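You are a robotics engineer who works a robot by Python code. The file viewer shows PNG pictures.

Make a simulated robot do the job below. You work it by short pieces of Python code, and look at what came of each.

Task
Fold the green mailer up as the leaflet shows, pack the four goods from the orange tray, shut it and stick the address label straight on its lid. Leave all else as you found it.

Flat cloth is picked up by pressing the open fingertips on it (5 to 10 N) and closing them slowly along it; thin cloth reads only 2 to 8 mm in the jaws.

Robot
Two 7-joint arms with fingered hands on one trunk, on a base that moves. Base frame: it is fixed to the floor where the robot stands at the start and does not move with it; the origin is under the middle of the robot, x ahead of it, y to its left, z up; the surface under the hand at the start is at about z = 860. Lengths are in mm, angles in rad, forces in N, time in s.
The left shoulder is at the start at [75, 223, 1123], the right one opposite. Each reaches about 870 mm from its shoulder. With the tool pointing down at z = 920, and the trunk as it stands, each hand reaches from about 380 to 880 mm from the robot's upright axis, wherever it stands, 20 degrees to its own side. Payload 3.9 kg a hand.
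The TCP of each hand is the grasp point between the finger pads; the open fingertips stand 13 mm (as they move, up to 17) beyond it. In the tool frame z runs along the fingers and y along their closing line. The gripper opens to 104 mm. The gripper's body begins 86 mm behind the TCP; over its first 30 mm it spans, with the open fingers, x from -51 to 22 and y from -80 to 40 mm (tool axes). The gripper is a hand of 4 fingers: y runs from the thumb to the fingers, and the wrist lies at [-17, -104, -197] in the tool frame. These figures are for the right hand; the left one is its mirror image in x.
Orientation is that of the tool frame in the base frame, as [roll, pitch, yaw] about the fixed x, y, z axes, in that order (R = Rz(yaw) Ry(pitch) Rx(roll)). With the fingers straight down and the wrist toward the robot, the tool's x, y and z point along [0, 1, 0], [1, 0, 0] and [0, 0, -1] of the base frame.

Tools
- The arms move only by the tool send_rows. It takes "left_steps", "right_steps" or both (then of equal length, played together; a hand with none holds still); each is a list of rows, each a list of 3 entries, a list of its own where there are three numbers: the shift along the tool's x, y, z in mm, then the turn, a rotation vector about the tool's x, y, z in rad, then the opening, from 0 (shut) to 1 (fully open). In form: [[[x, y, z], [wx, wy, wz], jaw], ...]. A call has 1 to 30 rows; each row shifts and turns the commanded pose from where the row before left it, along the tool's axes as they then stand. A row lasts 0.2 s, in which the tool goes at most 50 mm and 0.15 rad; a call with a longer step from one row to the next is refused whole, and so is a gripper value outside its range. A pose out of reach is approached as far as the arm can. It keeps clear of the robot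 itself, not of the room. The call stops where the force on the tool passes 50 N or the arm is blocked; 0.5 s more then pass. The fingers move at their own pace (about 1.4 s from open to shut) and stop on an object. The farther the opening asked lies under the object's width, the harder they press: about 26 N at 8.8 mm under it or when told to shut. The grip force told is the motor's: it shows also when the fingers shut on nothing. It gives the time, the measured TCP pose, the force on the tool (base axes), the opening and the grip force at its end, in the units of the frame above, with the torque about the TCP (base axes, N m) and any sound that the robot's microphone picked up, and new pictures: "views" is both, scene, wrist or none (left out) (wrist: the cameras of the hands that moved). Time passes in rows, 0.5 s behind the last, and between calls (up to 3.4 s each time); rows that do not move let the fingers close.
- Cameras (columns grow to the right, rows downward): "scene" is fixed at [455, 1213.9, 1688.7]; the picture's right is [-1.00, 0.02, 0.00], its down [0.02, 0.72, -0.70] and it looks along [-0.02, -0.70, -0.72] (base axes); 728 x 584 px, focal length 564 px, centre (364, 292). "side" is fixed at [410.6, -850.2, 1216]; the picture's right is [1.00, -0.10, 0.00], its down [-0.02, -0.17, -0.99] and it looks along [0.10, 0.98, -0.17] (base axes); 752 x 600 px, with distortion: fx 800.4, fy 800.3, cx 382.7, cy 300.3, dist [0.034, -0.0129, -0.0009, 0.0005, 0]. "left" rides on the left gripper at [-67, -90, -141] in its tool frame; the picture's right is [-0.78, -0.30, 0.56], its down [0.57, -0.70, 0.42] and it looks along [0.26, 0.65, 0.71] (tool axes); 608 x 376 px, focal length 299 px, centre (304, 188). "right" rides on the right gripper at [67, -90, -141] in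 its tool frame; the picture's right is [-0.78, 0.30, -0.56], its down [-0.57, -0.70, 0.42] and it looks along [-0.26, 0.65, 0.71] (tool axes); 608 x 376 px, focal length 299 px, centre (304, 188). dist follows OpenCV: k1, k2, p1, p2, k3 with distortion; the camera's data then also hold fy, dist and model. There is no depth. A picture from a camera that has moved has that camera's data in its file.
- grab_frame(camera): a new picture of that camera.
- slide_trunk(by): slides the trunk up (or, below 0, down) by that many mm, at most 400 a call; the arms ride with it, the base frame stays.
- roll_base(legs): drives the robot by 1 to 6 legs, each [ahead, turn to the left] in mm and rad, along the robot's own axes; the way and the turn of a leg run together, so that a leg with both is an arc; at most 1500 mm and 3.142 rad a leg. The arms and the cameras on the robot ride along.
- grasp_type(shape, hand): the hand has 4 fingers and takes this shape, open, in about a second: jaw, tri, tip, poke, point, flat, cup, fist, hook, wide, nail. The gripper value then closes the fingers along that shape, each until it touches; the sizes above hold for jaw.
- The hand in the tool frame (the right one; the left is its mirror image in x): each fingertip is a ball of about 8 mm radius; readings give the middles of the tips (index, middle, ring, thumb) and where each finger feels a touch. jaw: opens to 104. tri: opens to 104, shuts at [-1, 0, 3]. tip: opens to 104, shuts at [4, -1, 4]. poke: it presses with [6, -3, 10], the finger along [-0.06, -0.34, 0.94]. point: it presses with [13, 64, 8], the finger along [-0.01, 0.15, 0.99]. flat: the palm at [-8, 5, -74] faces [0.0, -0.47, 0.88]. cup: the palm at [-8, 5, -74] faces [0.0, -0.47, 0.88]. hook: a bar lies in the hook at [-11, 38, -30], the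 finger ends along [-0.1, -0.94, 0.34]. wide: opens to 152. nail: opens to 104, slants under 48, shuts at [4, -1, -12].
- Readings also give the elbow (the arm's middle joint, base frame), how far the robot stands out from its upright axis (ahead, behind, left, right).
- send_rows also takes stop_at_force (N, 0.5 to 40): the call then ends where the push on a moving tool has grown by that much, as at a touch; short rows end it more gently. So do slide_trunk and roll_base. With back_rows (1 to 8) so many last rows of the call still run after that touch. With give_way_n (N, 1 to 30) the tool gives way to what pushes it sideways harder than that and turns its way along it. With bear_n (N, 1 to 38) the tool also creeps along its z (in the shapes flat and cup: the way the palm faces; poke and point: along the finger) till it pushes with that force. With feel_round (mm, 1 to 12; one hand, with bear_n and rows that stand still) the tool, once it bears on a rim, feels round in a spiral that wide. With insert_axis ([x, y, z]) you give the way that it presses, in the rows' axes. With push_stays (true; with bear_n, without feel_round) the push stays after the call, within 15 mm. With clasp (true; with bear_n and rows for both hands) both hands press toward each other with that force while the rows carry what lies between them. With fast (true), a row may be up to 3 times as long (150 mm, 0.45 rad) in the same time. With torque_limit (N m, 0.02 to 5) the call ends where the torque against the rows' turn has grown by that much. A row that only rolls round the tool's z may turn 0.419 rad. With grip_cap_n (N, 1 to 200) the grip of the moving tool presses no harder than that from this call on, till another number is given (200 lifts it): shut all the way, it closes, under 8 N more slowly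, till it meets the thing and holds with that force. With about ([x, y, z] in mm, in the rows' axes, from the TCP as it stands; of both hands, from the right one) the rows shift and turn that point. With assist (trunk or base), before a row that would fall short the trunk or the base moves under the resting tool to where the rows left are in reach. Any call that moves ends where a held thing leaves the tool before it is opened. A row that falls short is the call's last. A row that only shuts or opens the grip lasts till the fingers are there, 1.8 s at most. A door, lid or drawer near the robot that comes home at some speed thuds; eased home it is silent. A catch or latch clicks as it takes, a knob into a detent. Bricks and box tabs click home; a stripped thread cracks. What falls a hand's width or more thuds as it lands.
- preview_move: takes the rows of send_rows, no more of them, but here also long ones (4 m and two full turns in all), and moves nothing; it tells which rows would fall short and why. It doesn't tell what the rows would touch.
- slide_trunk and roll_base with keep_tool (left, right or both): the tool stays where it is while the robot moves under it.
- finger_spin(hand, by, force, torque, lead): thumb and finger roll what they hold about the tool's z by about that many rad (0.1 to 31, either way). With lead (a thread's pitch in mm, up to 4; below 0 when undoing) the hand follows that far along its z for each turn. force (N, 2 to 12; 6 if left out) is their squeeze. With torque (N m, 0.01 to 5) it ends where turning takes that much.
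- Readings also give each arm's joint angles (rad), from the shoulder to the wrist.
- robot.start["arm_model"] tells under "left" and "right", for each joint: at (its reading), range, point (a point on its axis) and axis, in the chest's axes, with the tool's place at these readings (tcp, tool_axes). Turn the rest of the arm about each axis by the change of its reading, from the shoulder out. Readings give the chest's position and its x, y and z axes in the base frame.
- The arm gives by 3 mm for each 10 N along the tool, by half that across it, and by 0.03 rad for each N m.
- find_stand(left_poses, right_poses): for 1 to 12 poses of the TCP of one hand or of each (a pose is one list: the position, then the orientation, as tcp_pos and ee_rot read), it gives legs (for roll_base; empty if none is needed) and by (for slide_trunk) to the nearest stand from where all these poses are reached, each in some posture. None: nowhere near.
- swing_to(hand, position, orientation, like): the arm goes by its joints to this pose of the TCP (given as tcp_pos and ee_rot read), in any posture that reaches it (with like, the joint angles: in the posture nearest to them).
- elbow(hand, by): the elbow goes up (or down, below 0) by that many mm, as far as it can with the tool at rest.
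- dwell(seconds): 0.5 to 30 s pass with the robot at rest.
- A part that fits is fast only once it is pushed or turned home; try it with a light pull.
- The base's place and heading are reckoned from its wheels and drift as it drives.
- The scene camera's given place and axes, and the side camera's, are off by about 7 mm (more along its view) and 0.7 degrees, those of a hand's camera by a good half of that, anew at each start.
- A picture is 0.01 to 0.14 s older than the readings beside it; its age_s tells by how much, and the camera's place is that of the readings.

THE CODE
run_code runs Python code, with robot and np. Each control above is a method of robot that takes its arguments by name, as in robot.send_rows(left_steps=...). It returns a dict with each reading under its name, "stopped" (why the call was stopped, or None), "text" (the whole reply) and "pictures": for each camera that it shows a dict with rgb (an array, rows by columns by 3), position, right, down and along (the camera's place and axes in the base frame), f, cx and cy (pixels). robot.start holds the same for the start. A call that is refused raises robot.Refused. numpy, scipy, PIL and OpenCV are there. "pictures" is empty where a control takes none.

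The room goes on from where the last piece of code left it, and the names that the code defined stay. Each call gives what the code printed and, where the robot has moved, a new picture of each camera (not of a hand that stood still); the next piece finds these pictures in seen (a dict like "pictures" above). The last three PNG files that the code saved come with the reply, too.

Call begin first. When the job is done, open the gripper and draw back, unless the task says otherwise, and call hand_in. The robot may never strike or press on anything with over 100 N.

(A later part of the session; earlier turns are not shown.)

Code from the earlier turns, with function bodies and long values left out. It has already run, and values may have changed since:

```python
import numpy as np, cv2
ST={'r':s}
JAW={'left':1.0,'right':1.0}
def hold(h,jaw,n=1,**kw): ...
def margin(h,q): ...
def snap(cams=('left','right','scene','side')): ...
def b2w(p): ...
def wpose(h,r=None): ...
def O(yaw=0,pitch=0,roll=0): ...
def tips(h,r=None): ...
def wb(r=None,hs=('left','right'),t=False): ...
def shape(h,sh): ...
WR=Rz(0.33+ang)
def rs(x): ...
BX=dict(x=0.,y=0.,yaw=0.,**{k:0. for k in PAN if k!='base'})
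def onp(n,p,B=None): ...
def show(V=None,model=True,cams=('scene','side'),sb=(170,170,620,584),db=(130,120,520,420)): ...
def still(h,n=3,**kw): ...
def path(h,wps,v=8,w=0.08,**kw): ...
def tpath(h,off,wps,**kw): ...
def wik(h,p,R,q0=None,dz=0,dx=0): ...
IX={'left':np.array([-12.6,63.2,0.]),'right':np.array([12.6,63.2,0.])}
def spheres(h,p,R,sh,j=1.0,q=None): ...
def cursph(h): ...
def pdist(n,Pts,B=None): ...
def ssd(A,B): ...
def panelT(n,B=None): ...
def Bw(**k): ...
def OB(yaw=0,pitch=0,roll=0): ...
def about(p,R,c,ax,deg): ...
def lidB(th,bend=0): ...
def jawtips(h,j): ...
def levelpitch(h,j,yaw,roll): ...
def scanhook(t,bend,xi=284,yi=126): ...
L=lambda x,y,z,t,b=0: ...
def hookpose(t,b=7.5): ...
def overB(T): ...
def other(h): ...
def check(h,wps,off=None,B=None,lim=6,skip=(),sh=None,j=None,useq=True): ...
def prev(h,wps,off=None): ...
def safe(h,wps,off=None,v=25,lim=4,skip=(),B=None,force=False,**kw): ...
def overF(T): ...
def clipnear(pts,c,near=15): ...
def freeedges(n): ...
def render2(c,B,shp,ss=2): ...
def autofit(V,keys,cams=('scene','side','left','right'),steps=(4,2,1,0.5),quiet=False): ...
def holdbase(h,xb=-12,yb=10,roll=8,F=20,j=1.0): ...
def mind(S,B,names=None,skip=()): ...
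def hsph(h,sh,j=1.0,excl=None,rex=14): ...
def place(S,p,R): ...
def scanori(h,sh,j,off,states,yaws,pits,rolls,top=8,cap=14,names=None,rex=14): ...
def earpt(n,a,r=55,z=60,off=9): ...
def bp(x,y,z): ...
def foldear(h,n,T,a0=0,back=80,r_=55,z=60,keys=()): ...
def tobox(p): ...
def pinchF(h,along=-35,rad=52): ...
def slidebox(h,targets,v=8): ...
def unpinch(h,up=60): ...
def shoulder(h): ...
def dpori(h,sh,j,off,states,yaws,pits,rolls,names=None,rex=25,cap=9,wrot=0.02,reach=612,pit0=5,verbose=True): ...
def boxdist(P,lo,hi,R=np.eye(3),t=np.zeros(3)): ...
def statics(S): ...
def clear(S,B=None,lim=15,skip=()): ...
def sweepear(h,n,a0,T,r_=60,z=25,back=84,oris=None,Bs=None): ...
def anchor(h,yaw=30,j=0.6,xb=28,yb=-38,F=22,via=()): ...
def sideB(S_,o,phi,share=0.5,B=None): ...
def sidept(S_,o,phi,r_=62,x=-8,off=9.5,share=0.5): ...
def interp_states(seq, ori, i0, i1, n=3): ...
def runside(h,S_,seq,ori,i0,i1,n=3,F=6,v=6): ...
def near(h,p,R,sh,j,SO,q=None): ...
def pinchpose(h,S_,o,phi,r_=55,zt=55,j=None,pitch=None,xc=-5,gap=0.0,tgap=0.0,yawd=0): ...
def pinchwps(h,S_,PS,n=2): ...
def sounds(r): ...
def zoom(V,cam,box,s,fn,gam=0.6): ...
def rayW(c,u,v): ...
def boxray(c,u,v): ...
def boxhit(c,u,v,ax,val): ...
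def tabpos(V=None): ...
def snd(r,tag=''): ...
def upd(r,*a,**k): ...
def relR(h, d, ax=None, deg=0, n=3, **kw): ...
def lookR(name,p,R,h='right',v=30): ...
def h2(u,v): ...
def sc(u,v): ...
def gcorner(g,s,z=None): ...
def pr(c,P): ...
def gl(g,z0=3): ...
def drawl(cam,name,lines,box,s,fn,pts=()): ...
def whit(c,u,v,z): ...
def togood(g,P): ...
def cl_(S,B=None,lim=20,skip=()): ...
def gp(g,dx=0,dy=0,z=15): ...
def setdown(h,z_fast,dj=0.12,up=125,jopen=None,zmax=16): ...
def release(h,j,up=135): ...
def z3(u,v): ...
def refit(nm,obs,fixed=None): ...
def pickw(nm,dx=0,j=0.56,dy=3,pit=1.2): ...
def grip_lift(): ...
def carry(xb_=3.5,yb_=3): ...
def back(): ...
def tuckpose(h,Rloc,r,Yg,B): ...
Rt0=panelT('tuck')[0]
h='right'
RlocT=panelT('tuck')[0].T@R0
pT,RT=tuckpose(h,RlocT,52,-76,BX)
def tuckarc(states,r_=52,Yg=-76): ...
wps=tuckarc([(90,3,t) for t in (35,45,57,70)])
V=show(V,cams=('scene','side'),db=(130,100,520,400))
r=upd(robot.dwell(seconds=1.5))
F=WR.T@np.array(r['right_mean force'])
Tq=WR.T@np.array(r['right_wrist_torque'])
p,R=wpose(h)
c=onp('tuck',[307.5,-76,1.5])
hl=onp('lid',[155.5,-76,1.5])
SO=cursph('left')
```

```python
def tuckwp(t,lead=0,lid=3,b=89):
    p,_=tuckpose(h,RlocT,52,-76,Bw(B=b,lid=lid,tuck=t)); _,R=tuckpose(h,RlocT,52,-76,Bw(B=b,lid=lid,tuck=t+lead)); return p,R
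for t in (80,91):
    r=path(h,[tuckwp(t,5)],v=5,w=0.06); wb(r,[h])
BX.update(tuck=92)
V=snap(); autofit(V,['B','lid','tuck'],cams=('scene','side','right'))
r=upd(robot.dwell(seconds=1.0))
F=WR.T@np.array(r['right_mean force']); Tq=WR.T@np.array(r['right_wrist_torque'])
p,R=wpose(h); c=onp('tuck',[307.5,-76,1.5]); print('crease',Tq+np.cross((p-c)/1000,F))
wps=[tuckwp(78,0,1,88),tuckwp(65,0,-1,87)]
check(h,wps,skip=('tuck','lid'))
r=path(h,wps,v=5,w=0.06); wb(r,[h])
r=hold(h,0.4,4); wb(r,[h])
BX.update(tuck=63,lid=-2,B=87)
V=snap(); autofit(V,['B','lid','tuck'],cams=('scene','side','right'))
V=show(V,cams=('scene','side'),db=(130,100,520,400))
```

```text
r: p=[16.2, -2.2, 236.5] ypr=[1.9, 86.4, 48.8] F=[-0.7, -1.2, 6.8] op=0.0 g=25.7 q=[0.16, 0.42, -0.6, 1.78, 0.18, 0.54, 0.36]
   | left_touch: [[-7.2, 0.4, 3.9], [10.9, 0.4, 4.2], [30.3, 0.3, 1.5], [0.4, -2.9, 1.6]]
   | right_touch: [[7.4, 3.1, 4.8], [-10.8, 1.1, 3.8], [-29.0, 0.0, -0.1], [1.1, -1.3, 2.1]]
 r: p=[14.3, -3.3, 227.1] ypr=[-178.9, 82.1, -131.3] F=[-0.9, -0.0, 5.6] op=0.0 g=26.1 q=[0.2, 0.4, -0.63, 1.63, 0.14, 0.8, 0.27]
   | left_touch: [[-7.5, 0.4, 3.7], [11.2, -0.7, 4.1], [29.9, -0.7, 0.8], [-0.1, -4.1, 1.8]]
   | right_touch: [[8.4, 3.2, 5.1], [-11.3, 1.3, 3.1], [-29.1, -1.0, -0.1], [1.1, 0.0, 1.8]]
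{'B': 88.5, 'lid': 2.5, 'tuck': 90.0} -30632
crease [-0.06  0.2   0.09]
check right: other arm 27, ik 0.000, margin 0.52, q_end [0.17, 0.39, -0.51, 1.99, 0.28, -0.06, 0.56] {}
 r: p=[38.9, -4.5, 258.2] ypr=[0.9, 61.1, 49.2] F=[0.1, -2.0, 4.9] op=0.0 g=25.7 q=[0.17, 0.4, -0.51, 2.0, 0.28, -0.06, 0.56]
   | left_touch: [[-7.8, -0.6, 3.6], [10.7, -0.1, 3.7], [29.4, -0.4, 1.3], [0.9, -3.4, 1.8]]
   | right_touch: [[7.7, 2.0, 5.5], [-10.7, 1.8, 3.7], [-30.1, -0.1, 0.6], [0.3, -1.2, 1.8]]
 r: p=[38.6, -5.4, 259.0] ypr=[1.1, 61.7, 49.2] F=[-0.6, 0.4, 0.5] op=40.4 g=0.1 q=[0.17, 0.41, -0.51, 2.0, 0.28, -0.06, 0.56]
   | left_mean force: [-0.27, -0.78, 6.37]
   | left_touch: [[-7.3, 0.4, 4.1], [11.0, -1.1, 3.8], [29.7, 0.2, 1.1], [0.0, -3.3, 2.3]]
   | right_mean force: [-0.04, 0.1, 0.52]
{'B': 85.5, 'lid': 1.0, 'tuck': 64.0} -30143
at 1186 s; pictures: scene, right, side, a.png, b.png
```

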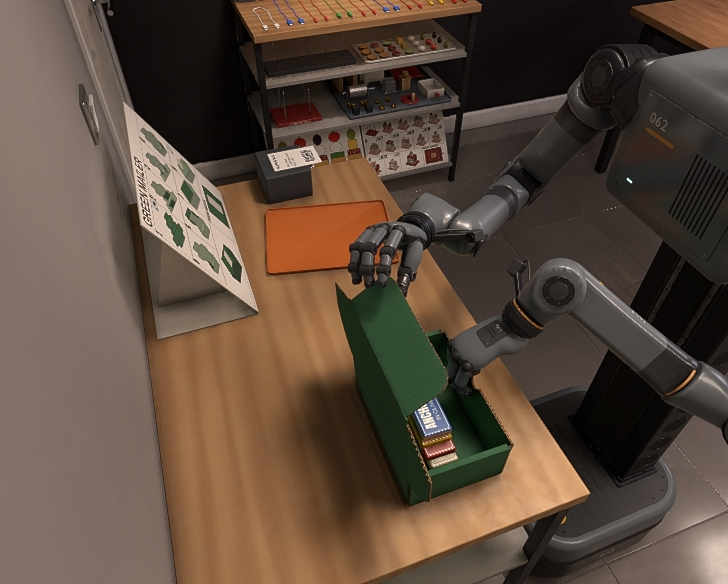

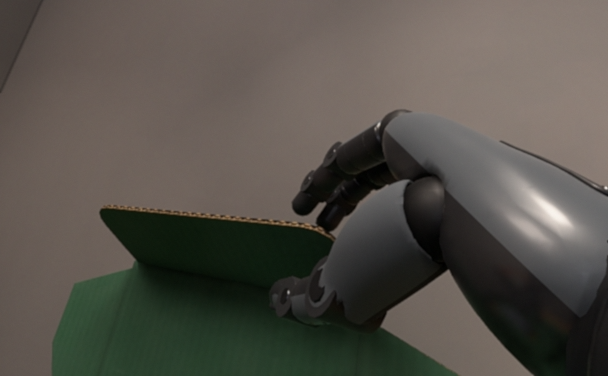

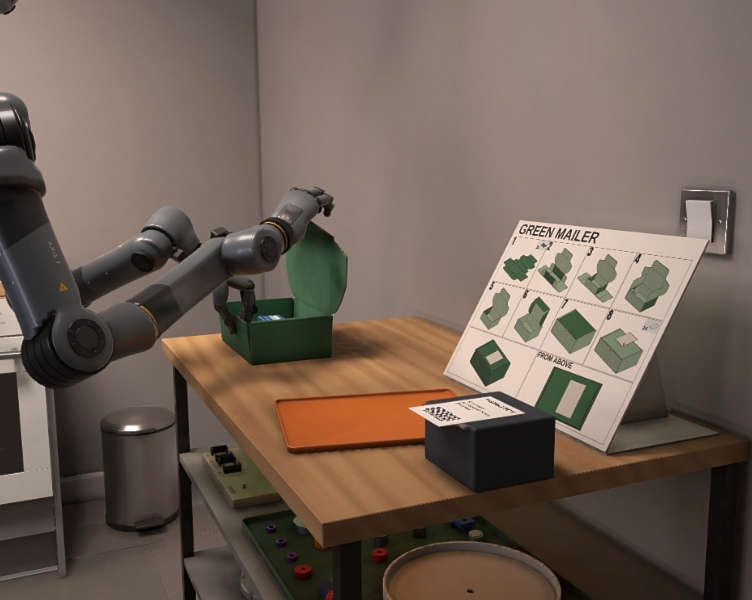

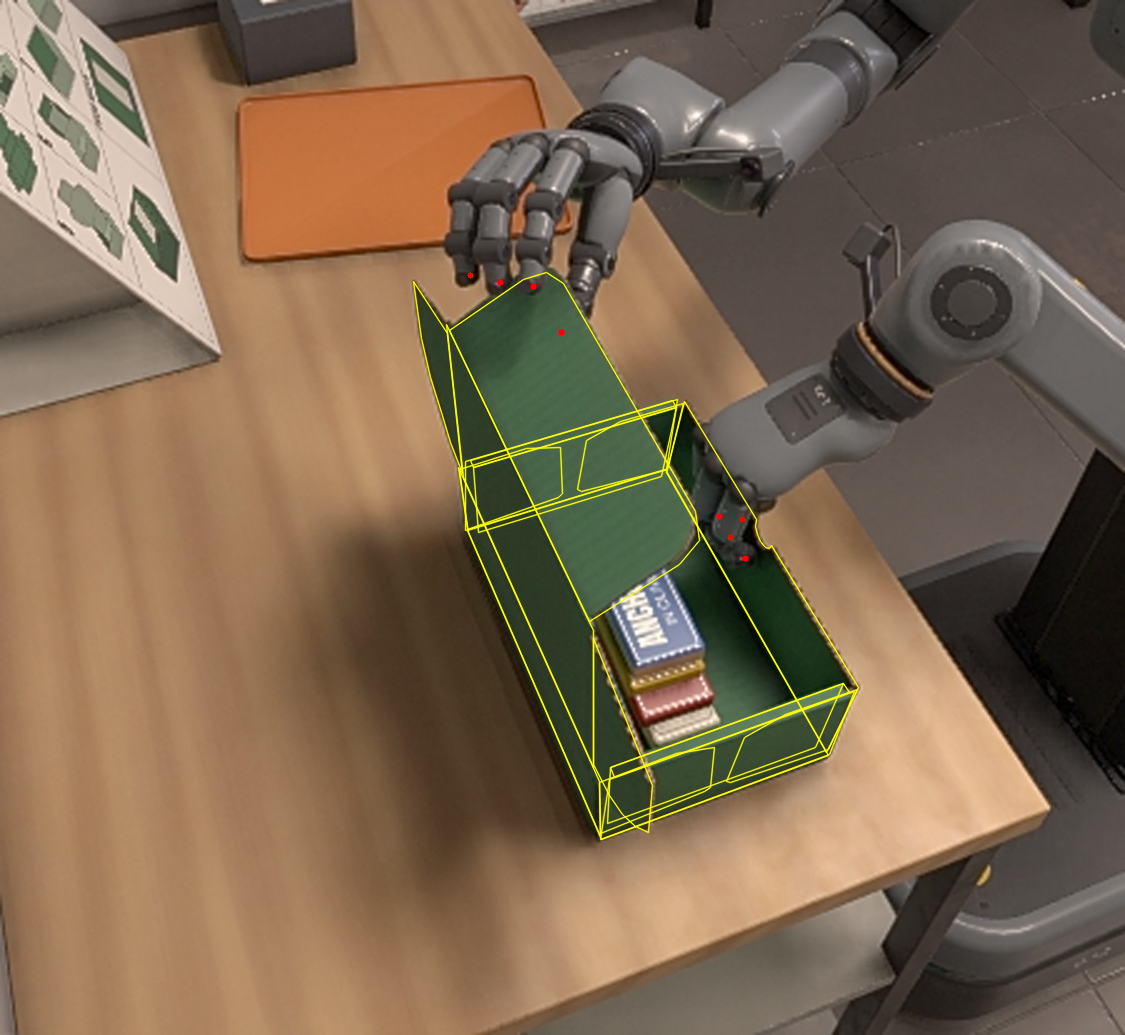

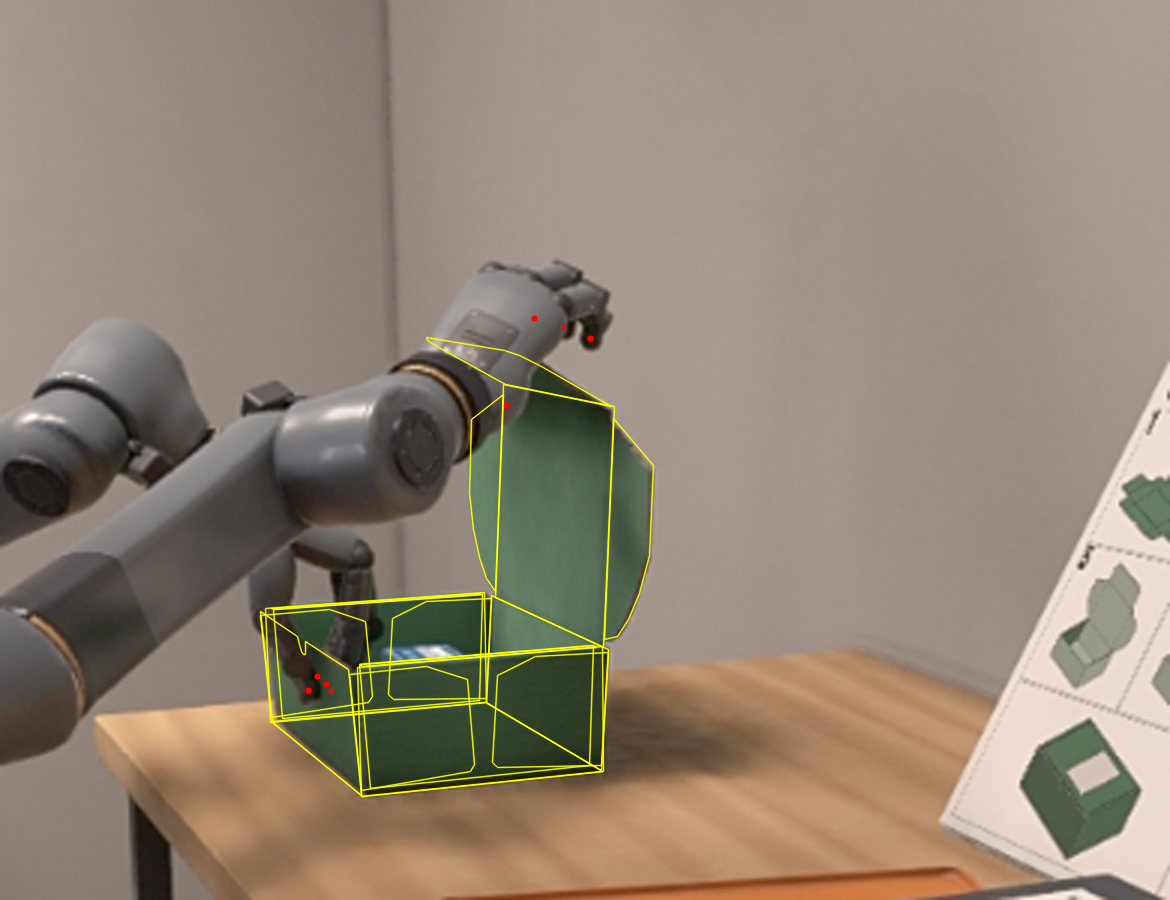

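```python
BX.update(B=86.5,lid=0,tuck=64)
p,R=wpose(h)
wps=[(p+np.array([0,-75,0.]),R),(np.array([20,-170,235.]),O(0,25,60))]
r=safe(h,wps,v=20,skip=('tuck',)); wb(r,[h])
def flappt(s,th,u,r_,B=None,off=9.5):
    B=dict(BX if B is None else B); n='dR' if s<0 else 'dL'; B[n]=th
    return onp(n,[155.5+u,s*(108.5+r_),1.5-off],B),B
sweep=[(-12,86.5,0),(0,86.5,0),(10,90,2),(25,90,6),(45,90,6),(65,89,3),(85,87,1)]
for ypr_ in ((0,0,65),(0,0,80),(10,0,65),(0,-10,65),(0,10,65)):
    print(ypr_); q=np.array(ST['r']['right_joint angles']); R=OB(*ypr_)
    for th,b,l in sweep:
        pt,B=flappt(-1,th,60,50,Bw(B=b,lid=l)); 
        if th<0: B['dR']=0
        p=pt-R@IX[h]; q,e=wik(h,p,R,q); S=spheres(h,p,R,'point',1,q)
        S2=S[np.linalg.norm(S[:,:3]-pt,axis=1)>12]
        print('  ',th,np.round(pt),round(e,3),round(margin(h,q),2),q,cl_(S2,B,15),round(ssd(S,cursph('left'))))
```

```text
check right: other arm 54, ik 0.001, margin 0.39, q_end [0.24, 1.41, -0.6, 2.12, 0.91, 0.13, 1.24] {}
 r: p=[19.0, -166.2, 231.4] ypr=[-0.4, 23.9, 60.4] F=[0.0, -0.2, -0.1] op=40.4 g=0.0 q=[0.23, 1.39, -0.58, 2.12, 0.94, 0.09, 1.22]
   | left_touch: [[-7.1, -0.4, 3.8], [11.3, 0.1, 4.2], [30.6, 0.1, 0.6], [1.1, -2.8, 2.2]]
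(0, 0, 65)
   -12 [100. -80. 138.] 0.0 0.57 [ 0.57  1.16 -0.99  1.94  1.09 -0.09  1.33] {'dR': 1} 148
   0 [ 90. -83. 139.] 0.0 0.54 [ 0.52  1.17 -0.95  1.97  1.07 -0.1   1.34] {'dR': -6} 147
   10 [ 71. -84. 139.] 0.0 0.48 [ 0.42  1.18 -0.87  2.04  0.99 -0.13  1.36] {'dR': -2} 138
   25 [ 53. -82. 138.] 0.0 0.43 [ 0.32  1.17 -0.8   2.09  0.93 -0.15  1.38] {'dR': 3} 129
   45 [ 37. -75. 136.] 0.0 0.38 [ 0.24  1.13 -0.74  2.13  0.85 -0.19  1.4 ] {'dR': 7} 117
   65 [ 30. -63. 138.] 0.0 0.36 [ 0.2   1.07 -0.71  2.15  0.78 -0.25  1.42] {'dR': 11} 103
   85 [ 29. -47. 141.] 0.0 0.36 [ 0.19  1.01 -0.7   2.16  0.73 -0.3   1.43] {'dR': 13} 88
(0, 0, 80)
   -12 [100. -80. 138.] 0.001 0.69 [ 0.71  1.16 -1.27  1.83  1.08  0.32  1.52] {'dR': 3} 150
   0 [ 90. -83. 139.] 0.0 0.65 [ 0.67  1.18 -1.25  1.87  1.09  0.31  1.5 ] {'dR': -5} 149
   10 [ 71. -84. 139.] 0.0 0.57 [ 0.6   1.21 -1.19  1.94  1.12  0.29  1.43] {'dR': -2} 140
   25 [ 53. -82. 138.] 0.0 0.51 [ 0.53  1.23 -1.13  2.    1.16  0.27  1.36] {'dR': 3} 132
   45 [ 37. -75. 136.] 0.0 0.46 [ 0.45  1.22 -1.06  2.06  1.22  0.23  1.25] {'dR': 8} 120
   65 [ 30. -63. 138.] 0.0 0.42 [ 0.36  1.17 -0.94  2.09  1.3   0.14  1.13] {'dR': 11} 106
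   85 [ 29. -47. 141.] 0.0 0.41 [ 0.22  1.03 -0.75  2.1   1.33 -0.03  1.  ] {'dR': 14} 90
(10, 0, 65)
   -12 [100. -80. 138.] 0.0 0.76 [ 1.14  1.23 -1.73  1.75  0.78  0.38  1.83] {'dR': 1} 161
   0 [ 90. -83. 139.] 0.001 0.72 [ 1.12  1.27 -1.71  1.8   0.78  0.37  1.81] {'dR': -3} 158
   10 [ 71. -84. 139.] 0.0 0.63 [ 1.07  1.32 -1.67  1.88  0.8   0.34  1.75] {'dR': 1} 149
   25 [ 53. -82. 138.] 0.0 0.57 [ 1.01  1.35 -1.62  1.95  0.83  0.31  1.69] {'dR': 5} 141
   45 [ 37. -75. 136.] 0.0 0.5 [ 0.94  1.37 -1.55  2.01  0.87  0.26  1.61] {'dR': 9} 128
   65 [ 30. -63. 138.] 0.0 0.46 [ 0.87  1.36 -1.47  2.06  0.92  0.2   1.55] {'dR': 12} 114
   85 [ 29. -47. 141.] 0.0 0.44 [ 0.81  1.33 -1.37  2.08  0.96  0.12  1.49] {'dR': 13} 99
(0, -10, 65)
   -12 [100. -80. 138.] 0.001 0.55 [ 0.77  1.24 -1.12  1.97  1.41 -0.18  1.29] {'dR': 2} 152
   0 [ 90. -83. 139.] 0.0 0.51 [ 0.74  1.27 -1.11  2.    1.37 -0.17  1.32] {'dR': -5} 150
   10 [ 71. -84. 139.] 0.001 0.44 [ 0.65  1.3  -1.06  2.07  1.23 -0.17  1.43] {'dR': -1} 141
   25 [ 53. -82. 138.] 0.0 0.39 [ 0.55  1.3  -0.99  2.12  1.1  -0.18  1.51] {'dR': 4} 132
   45 [ 37. -75. 136.] 0.0 0.35 [ 0.45  1.28 -0.91  2.16  0.97 -0.22  1.58] {'dR': 7} 119
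   65 [ 30. -63. 138.] 0.0 0.33 [ 0.4   1.23 -0.87  2.18  0.89 -0.27  1.63] {'dR': 11} 106
   85 [ 29. -47. 141.] 0.0 0.33 [ 0.38  1.17 -0.84  2.19  0.83 -0.32  1.66] {'dR': 13} 91
(0, 10, 65)
   -12 [100. -80. 138.] 0.0 0.62 [ 0.45  1.06 -0.9   1.89  0.97  0.    1.2 ] {'dR': 0} 146
   0 [ 90. -83. 139.] 0.0 0.59 [ 0.4   1.08 -0.87  1.92  0.96 -0.01  1.2 ] {'dR': -7} 145
   10 [ 71. -84. 139.] 0.0 0.53 [ 0.3   1.07 -0.79  1.99  0.92 -0.04  1.19] {'dR': -4} 137
   25 [ 53. -82. 138.] 0.0 0.48 [ 0.22  1.06 -0.74  2.04  0.88 -0.07  1.18] {'dR': 2} 128
   45 [ 37. -75. 136.] 0.0 0.43 [ 0.14  1.02 -0.68  2.08  0.83 -0.11  1.17] {'dR': 7} 116
   65 [ 30. -63. 138.] 0.0 0.41 [ 0.1   0.96 -0.65  2.11  0.77 -0.16  1.17] {'dR': 10} 102
   85 [ 29. -47. 141.] 0.0 0.4 [ 0.09  0.88 -0.64  2.11  0.72 -0.22  1.17] {'dR': 13} 87
at 1189 s; pictures: scene, right, side
```

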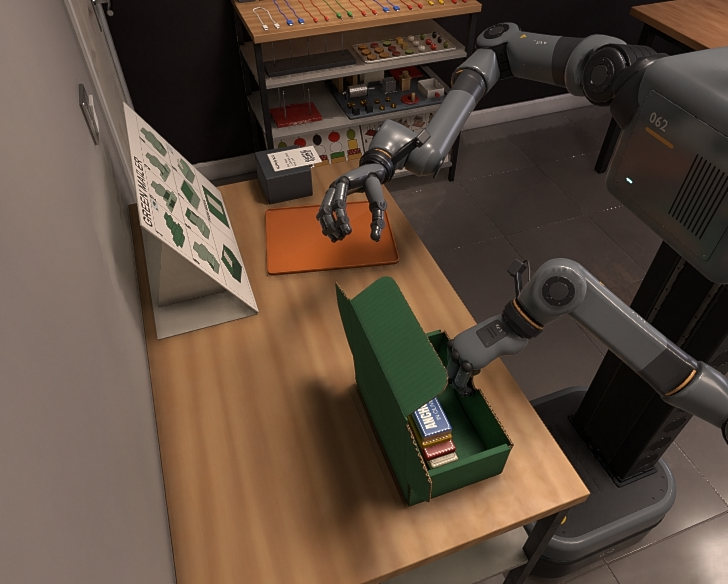

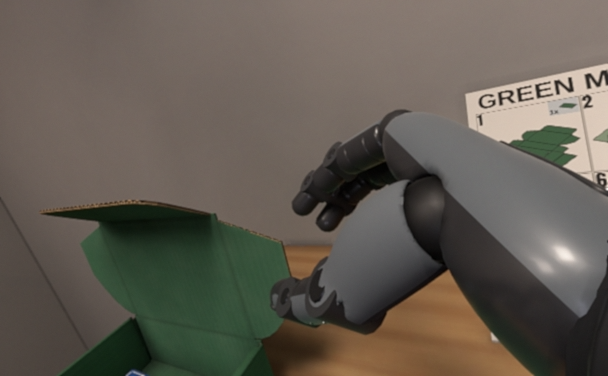

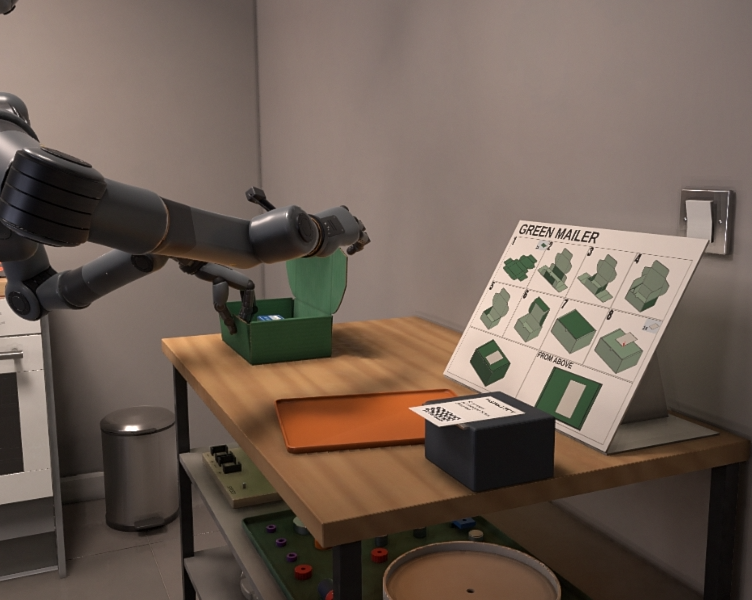

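```python
r=shape(h,'point'); r=hold(h,1.0,1); print(ST['r']['right_fingertips'],JAW)
R=OB(14,0,68)
pt,_=flappt(-1,-14,60,50)
r=safe(h,[(pt+np.array([0,-55,25]),R),(pt,R)],off=IX[h],v=20); wb(r,[h],t=True)
V=show(cams=('scene','side'),db=(130,100,520,400))
```

```text
[[12.6, 63.2, 0.0], [-11.0, -7.2, -56.1], [-30.1, -10.0, -60.1], [18.9, 30.2, -25.6]] {'left': 0.0, 'right': 1.0}
check right: other arm 167, ik 0.001, margin 0.43, q_end [1.05, 1.18, -1.64, 1.6, 0.5, 0.52, 2.08] {'dR': (-1, 1, [75, -108, 153, 8])}
Traceback (most recent call last):
  File "code160", line 4, in <module>
    r=safe(h,[(pt+np.array([0,-55,25]),R),(pt,R)],off=IX[h],v=20); wb(r,[h],t=True)
  File "code51", line 13, in safe
    if (w or dm<15) and not force: raise Short('not clear')
                                   ^^^^^^^^^^^^^^^^^^^^^^^^
Short: not clear
at 1191 s; pictures: scene, right, side
```

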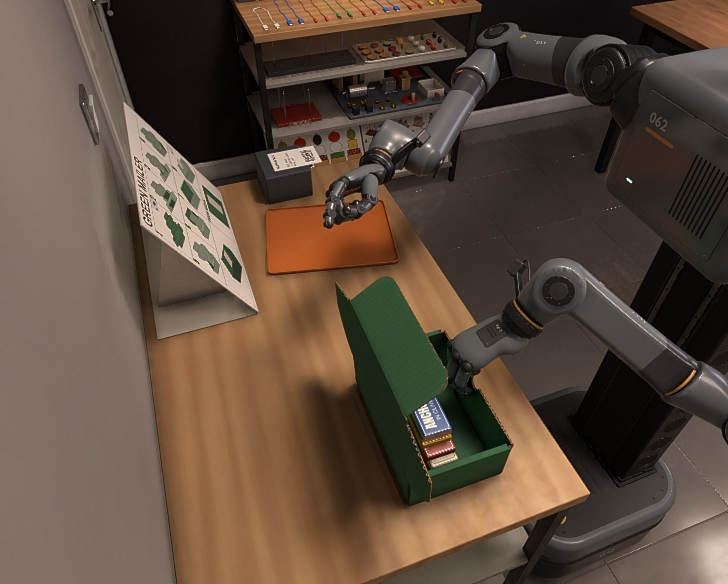

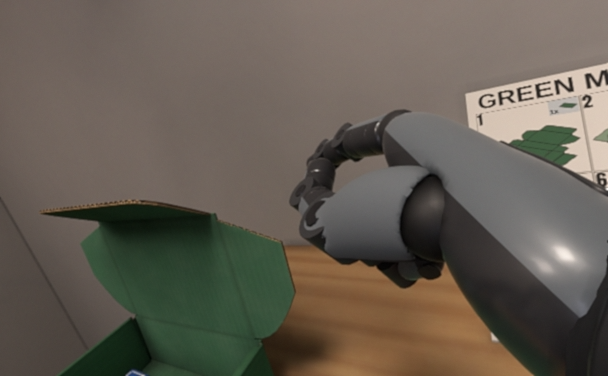

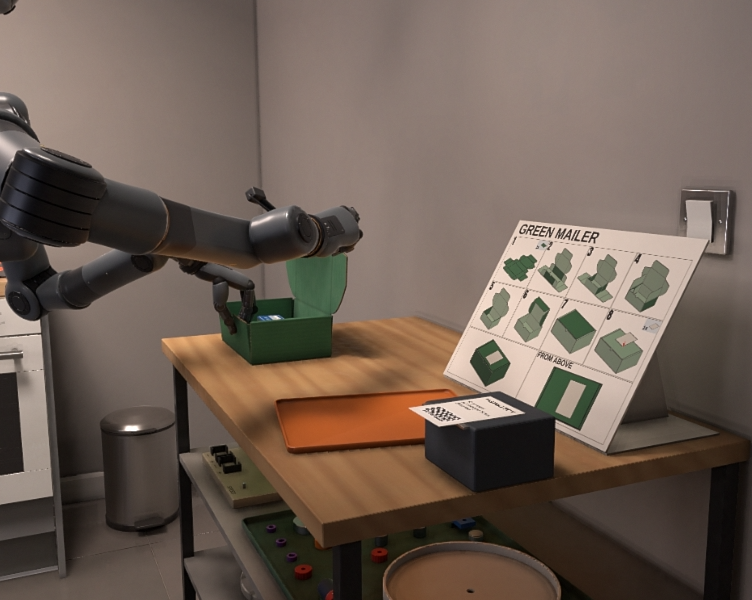

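```python
R=OB(10,-5,68)
pt,_=flappt(-1,-10,64,55)
r=safe(h,[(pt+np.array([-5,-55,25]),R)],off=IX[h],v=20); wb(r,[h])
r=upd(robot.elbow(hand='right',by=-150)); wb(r,[h]); print(b2w(r['right_elbow']))
r=safe(h,[(pt,R)],off=IX[h],v=15,lim=1); wb(r,[h],t=True)
V=show(cams=('scene','side'),db=(130,100,520,400))
```

```text
check right: other arm 215, ik 0.001, margin 0.41, q_end [1.14, 1.37, -1.74, 1.7, 0.46, 0.55, 2.24] {}
 r: p=[31.7, -155.0, 160.5] ypr=[10.2, -5.0, 67.8] F=[0.5, -0.1, -0.9] op=95.9 g=0.0 q=[1.14, 1.37, -1.72, 1.7, 0.45, 0.54, 2.24]
   | left_touch: [[-7.2, 0.1, 3.5], [11.3, -1.0, 4.3], [30.2, 0.3, -0.1], [-0.3, -3.2, 1.8]]
 r: p=[32.6, -156.2, 160.3] ypr=[10.2, -5.0, 67.8] F=[0.4, -0.1, -0.4] op=95.9 g=0.0 q=[0.45, 1.1, -0.72, 1.47, -0.64, 0.71, 2.99]
   | left_touch: [[-6.9, -0.5, 4.3], [10.8, -0.4, 4.3], [30.4, -0.5, 0.1], [0.2, -2.6, 0.8]]
[-354.75 -466.27  268.7 ]
check right: other arm 167, ik 0.001, margin 0.03, q_end [0.52, 1.01, -0.84, 1.46, -0.64, 0.59, 2.97] {}
 r: p=[37.6, -99.9, 135.0] ypr=[10.2, -5.1, 67.9] F=[0.1, 0.6, -0.5] op=95.9 g=0.0 q=[0.56, 1.04, -0.91, 1.48, -0.56, 0.56, 2.93]
    tips [[99.8, -83.9, 141.1], [41.5, -156.2, 146.5], [39.3, -167.7, 130.7], [72.5, -110.4, 159.4]]
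   | left_touch: [[-6.5, 0.0, 3.5], [11.0, 0.2, 3.4], [29.4, -0.1, 0.7], [-0.7, -3.2, 2.2]]
at 1197 s; pictures: scene, right, side, a.png, b.png
```

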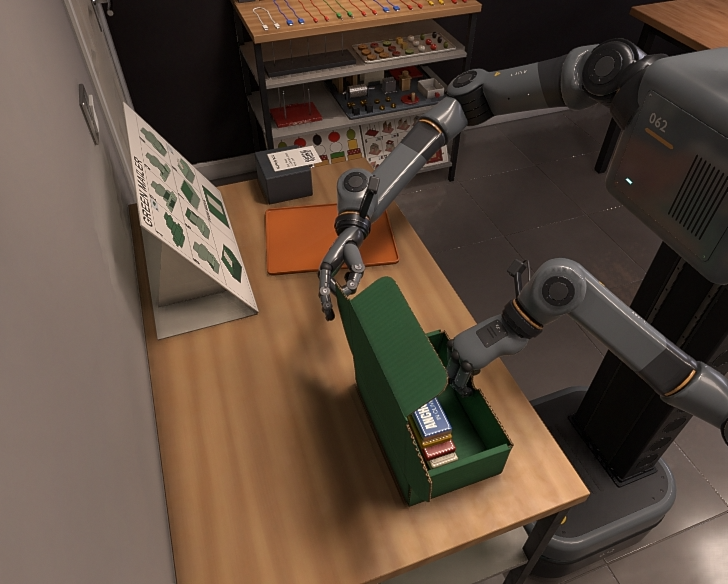

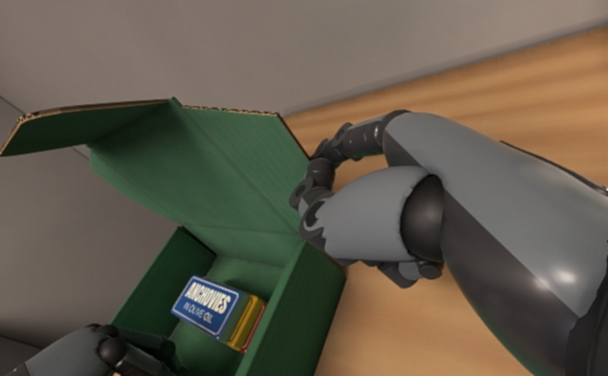

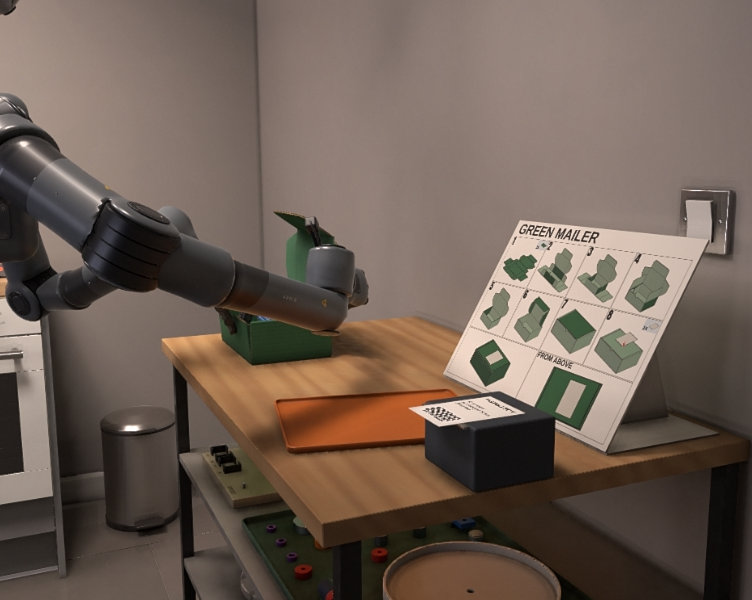

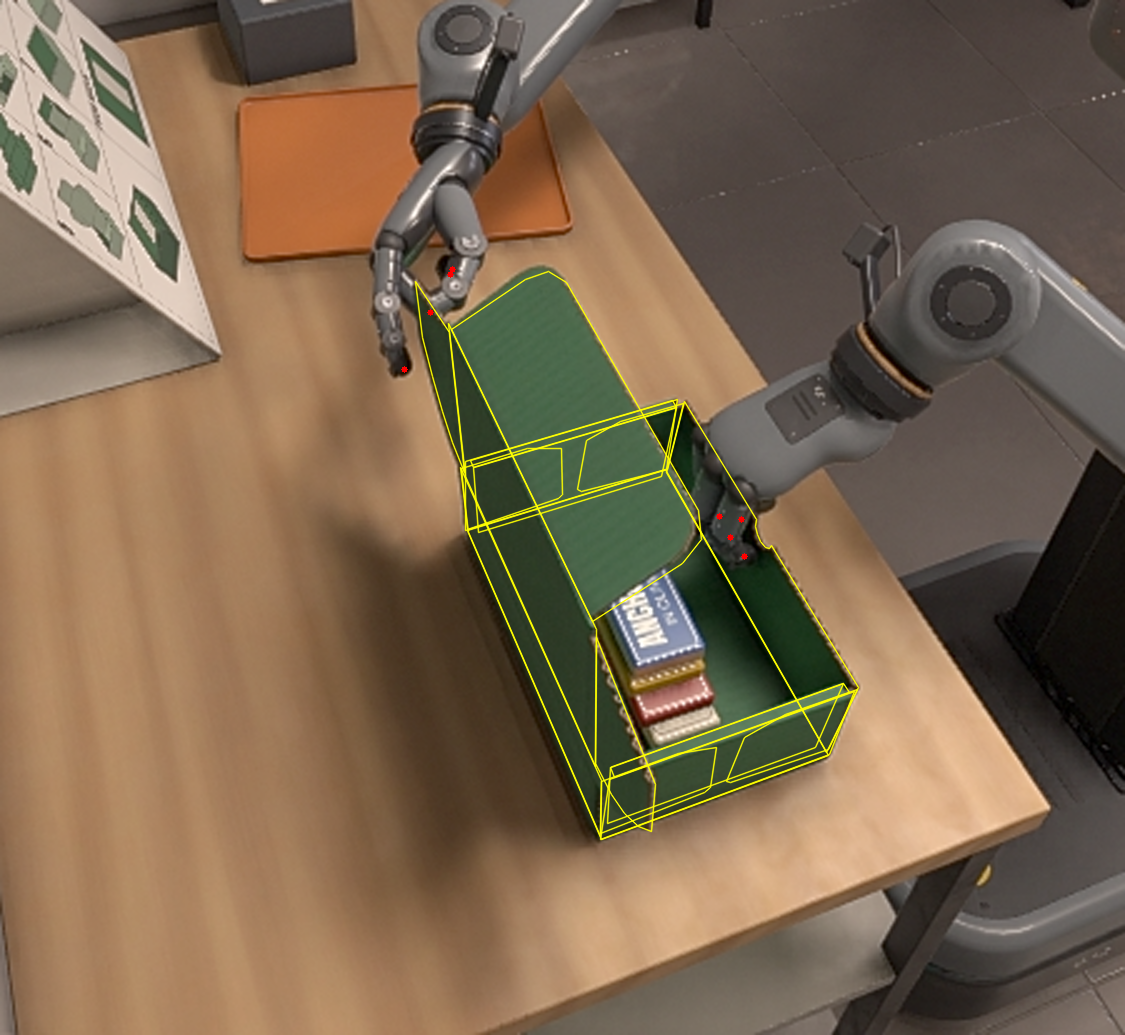

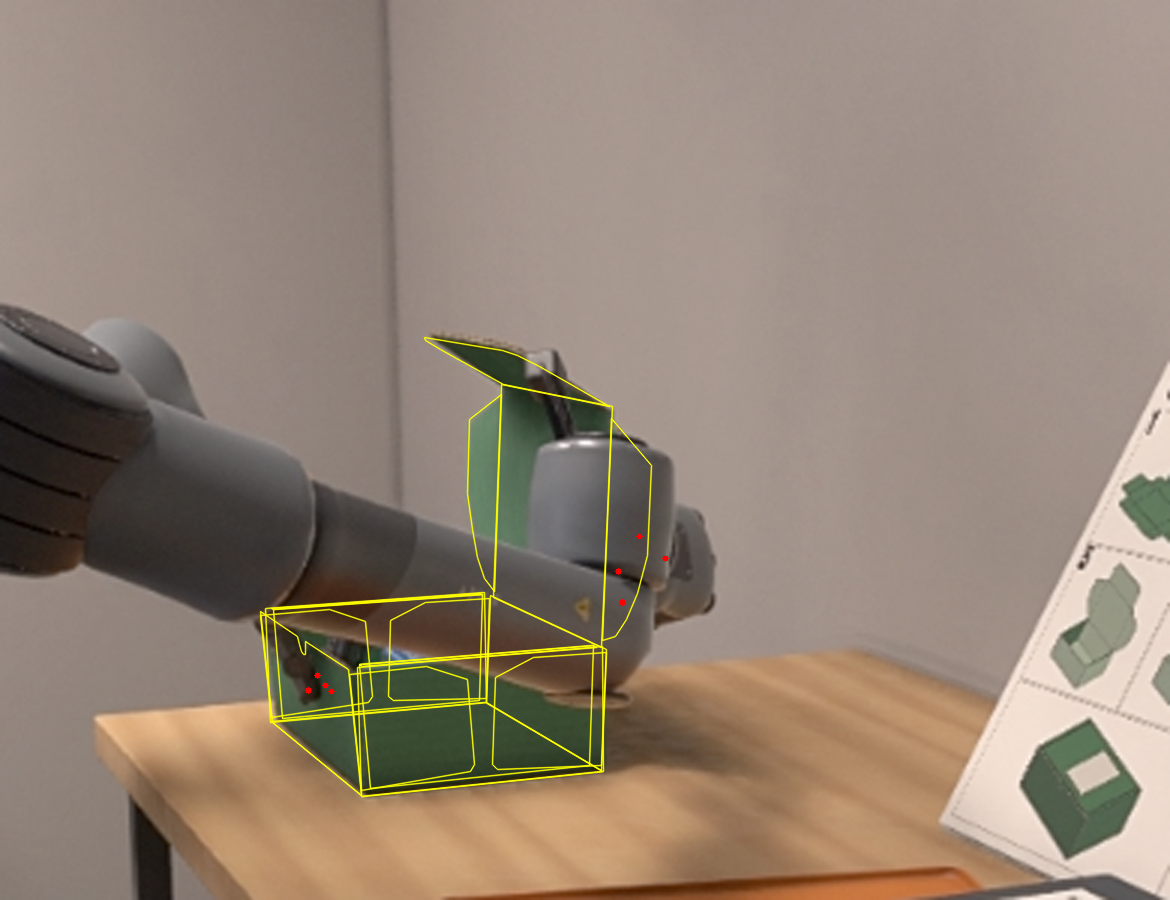

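```python
def sweepwps(s,states,u=64):
    out=[]
    for th,b,l,r_,yaw in states:
        pt,B=flappt(s,th,u,r_,Bw(B=b,lid=l)); out.append((pt,OB(-s*yaw,-5,-s*68)))
    return out
wps=sweepwps(-1,[(0,86.5,0,55,10),(10,90,1,54,9),(22,90,5,53,7),(35,90,6,52,5),(48,90,6,52,3)])
check(h,wps,off=IX[h],skip=('dR',)); print(prev(h,wps,IX[h]))
for wp in wps:
    r=tpath(h,IX[h],[wp],v=5); print(np.round(tips(h)[0],1),np.round(WR.T@np.array(r['right_contact_force']),1),r.get('right_touch'),r['stopped'])
BX.update(dR=48,B=90,lid=6)
V=snap(); autofit(V,['B','lid','dR','tuck'],cams=('scene','right','left'))
V=show(V,cams=('scene','hands'))
```

```text
check right: other arm 121, ik 0.001, margin 0.03, q_end [0.34, 1.18, -0.86, 1.85, -0.6, 0.24, 2.97] {}
True
[ 91.  -88.2 143.7] [ 0.4  0.8 -0.2] None None
[ 71.6 -89.  142.9] [ 0.7 -0.2 -0.3] [[13.1, 56.3, 2.1], None, None, None] None
[ 54.7 -85.2 143.3] [ 2.3 -1.5 -0.2] [[13.6, 57.9, 1.9], None, None, None] None
[ 43.2 -81.5 140.3] [ 2.  -2.1  0.3] [[12.5, 58.9, 2.6], None, None, None] None
[ 34.4 -75.2 140.3] [ 2.3 -1.7 -0.4] [[12.7, 58.5, 3.6], None, None, None] None
{'B': 89.5, 'lid': 10.5, 'dR': 39.5, 'tuck': 59.0} -42219
at 1202 s; pictures: scene, right, side, a.png, c.png
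```

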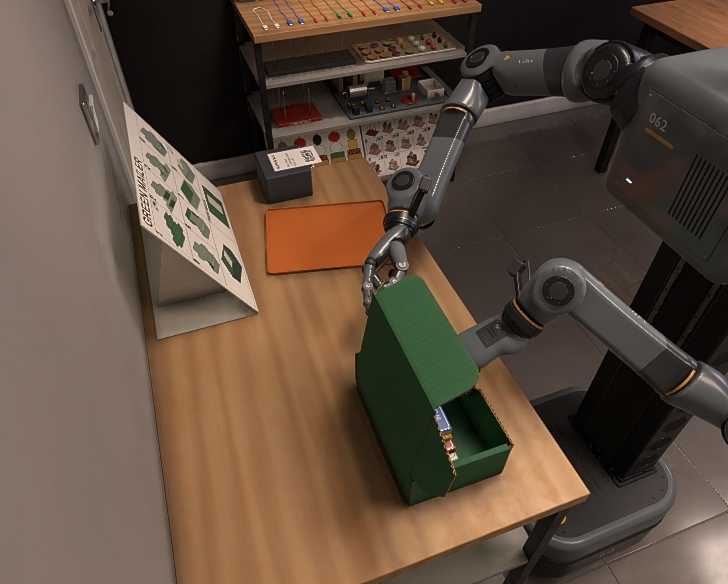

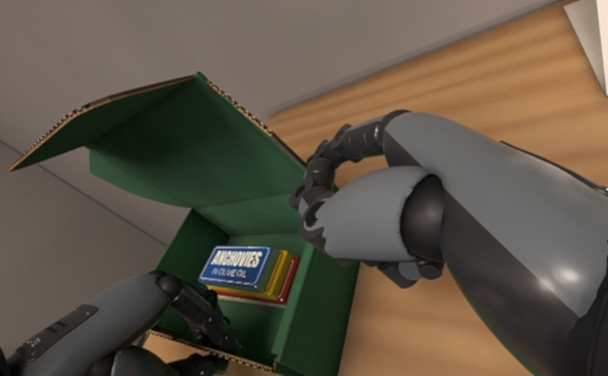

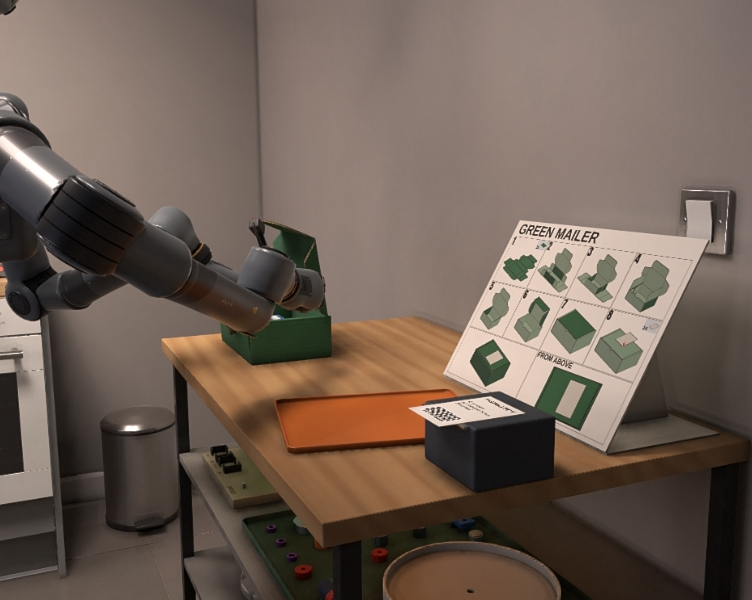

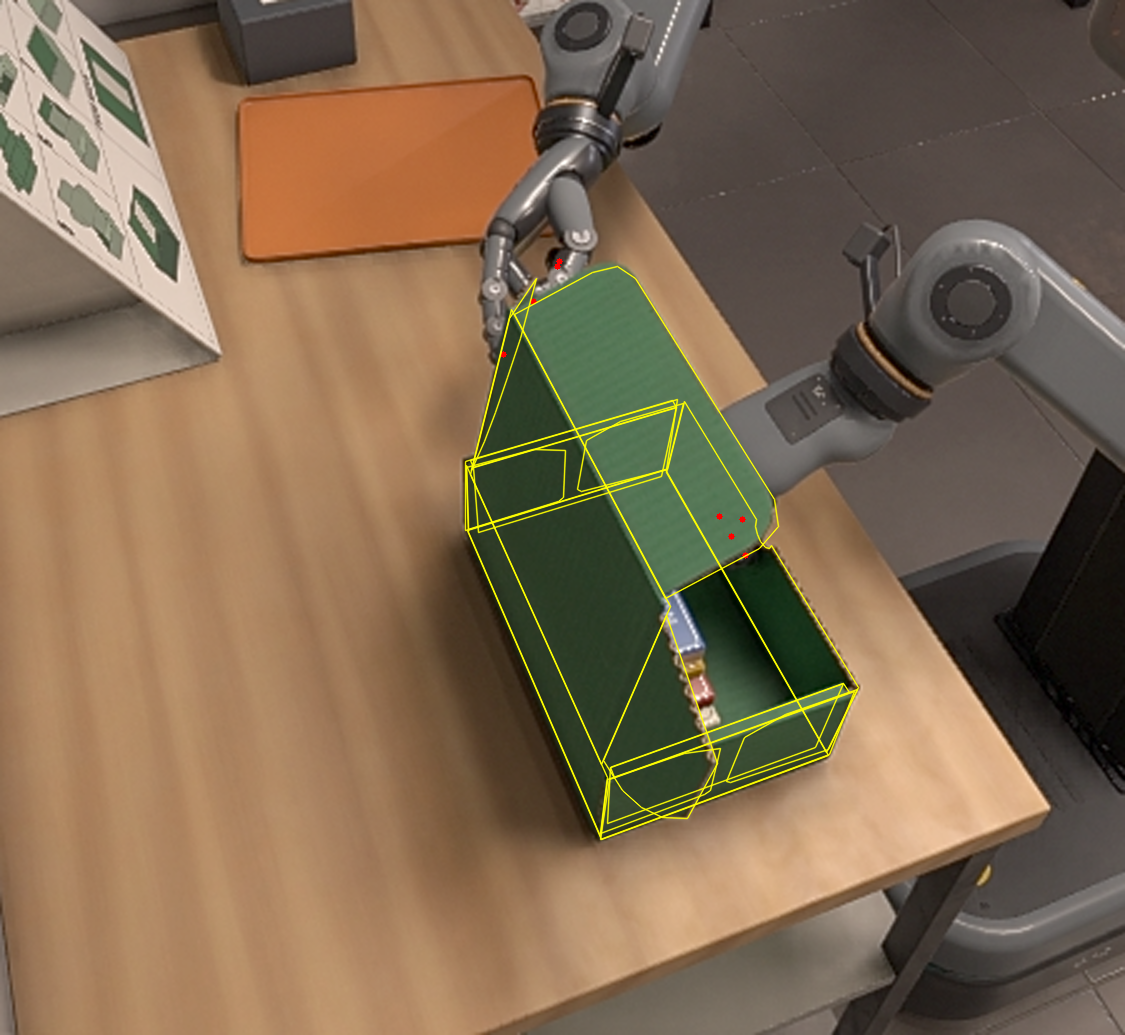

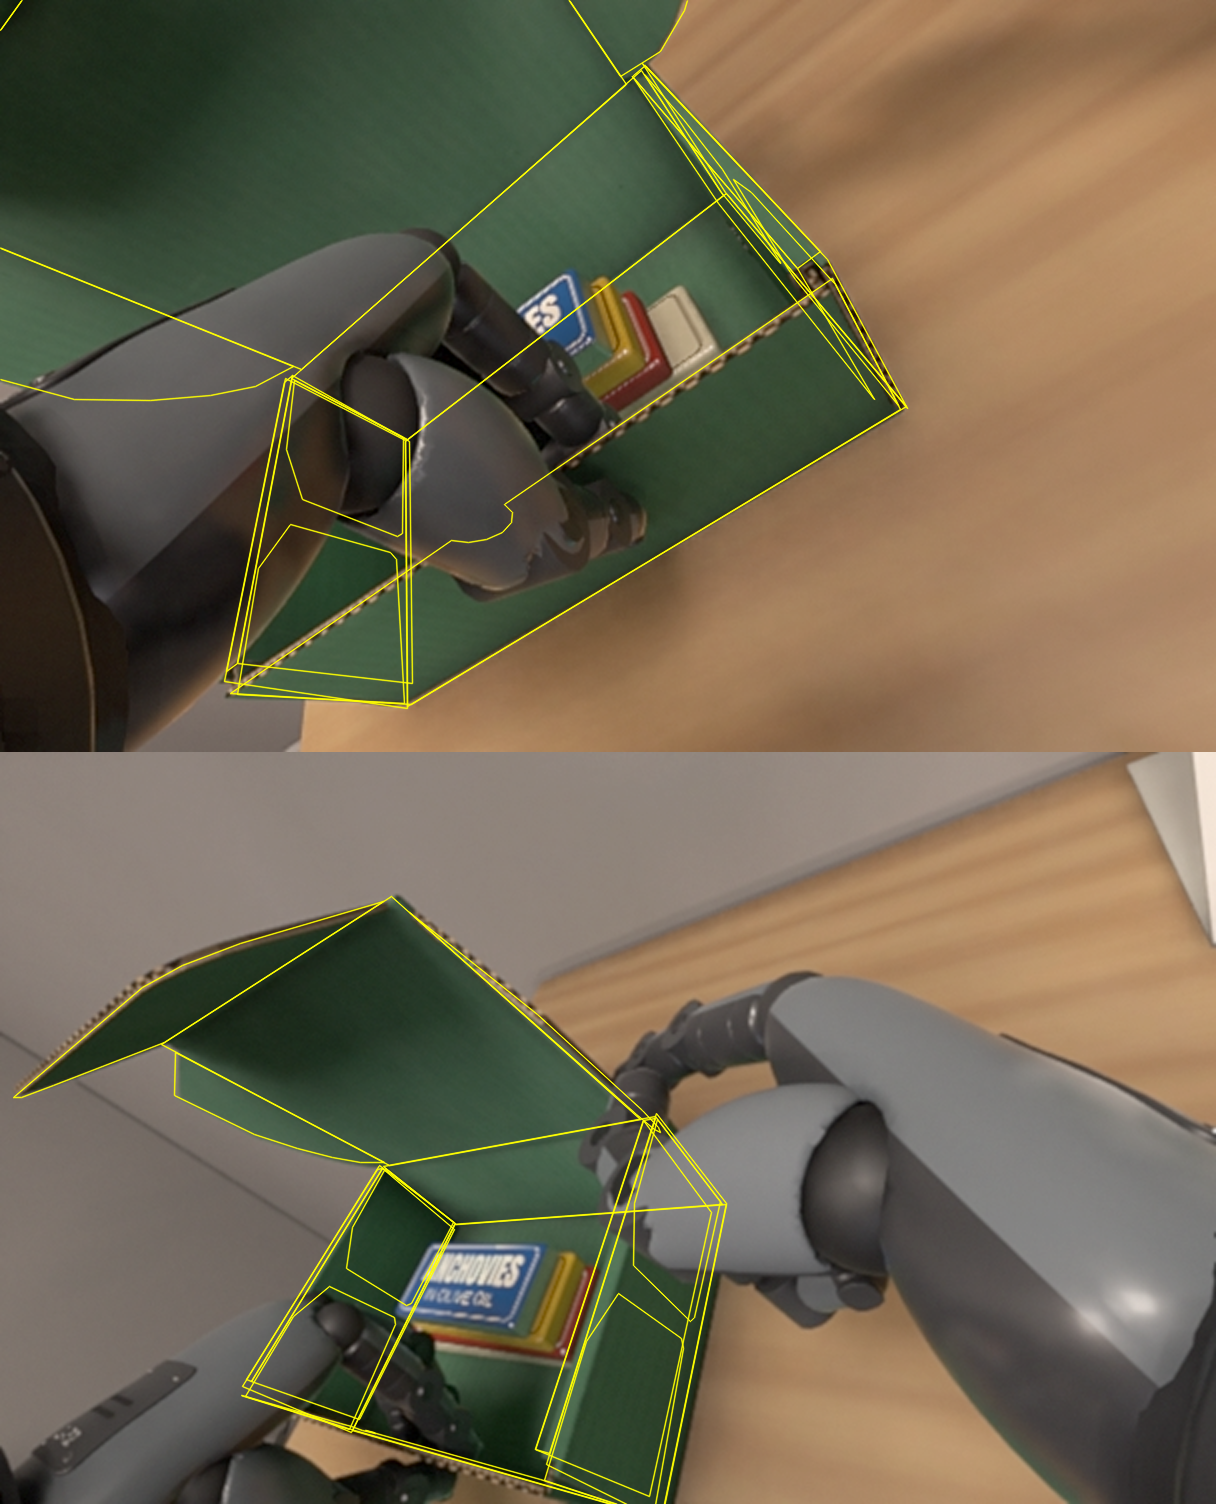

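```python
wps=sweepwps(-1,[(55,90,8,51,2),(68,89,6,51,0),(80,88,4,51,-2),(90,87,3,51,-4)])
check(h,wps,off=IX[h],skip=('dR',)); print(prev(h,wps,IX[h]))
for wp in wps:
    r=tpath(h,IX[h],[wp],v=5); print(np.round(tips(h)[0],1),np.round(WR.T@np.array(r['right_contact_force']),1),r.get('right_touch'),r['stopped'])
BX.update(dR=86,B=88,lid=4)
V=snap(); autofit(V,['B','lid','dR','tuck'],cams=('scene','right','left'))
V=show(V,cams=('scene','hands')); wb(r)
```

```text
check right: other arm 81, ik 0.001, margin 0.32, q_end [0.4, 1.17, -1.01, 2.05, -0.28, -0.12, 2.68] {}
True
[ 26.1 -69.1 138.7] [ 2.3 -1.   0.2] [[14.2, 58.3, 4.1], None, None, None] None
[ 24.5 -61.5 140.2] [ 1.1 -2.9  0.4] [[14.3, 57.2, 5.1], None, None, None] None
[ 23.  -51.4 143.5] [ 1.7 -1.8 -0.3] [[14.9, 61.7, 6.4], None, None, None] None
[ 23.4 -42.7 143.2] [-0.1 -2.   0.5] [[16.8, 65.8, 6.2], None, None, None] None
{'B': 87.5, 'lid': 6.0, 'dR': 88.0, 'tuck': 58.0} -41790
 l: p=[-84.6, 44.4, 55.0] ypr=[0.3, 4.3, -0.2] F=[0.3, 2.0, 4.9] op=0.2 g=21.9 q=[0.14, 0.33, -0.83, 2.13, -0.24, -1.52, 0.9]
 r: p=[-40.4, -42.8, 136.2] ypr=[-3.8, -4.8, 68.2] F=[-0.1, -2.0, 0.5] op=95.9 g=0.0 q=[0.39, 1.17, -1.0, 2.05, -0.27, -0.13, 2.66]
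   | left_touch: [[-6.3, -0.3, 4.1], [9.9, -0.9, 4.3], [30.0, -0.1, 0.3], [0.5, -3.5, 1.7]]
   | right_touch: [[16.8, 65.8, 6.2], -, -, -]
at 1207 s; pictures: scene, right, side, a.png, c.png
```

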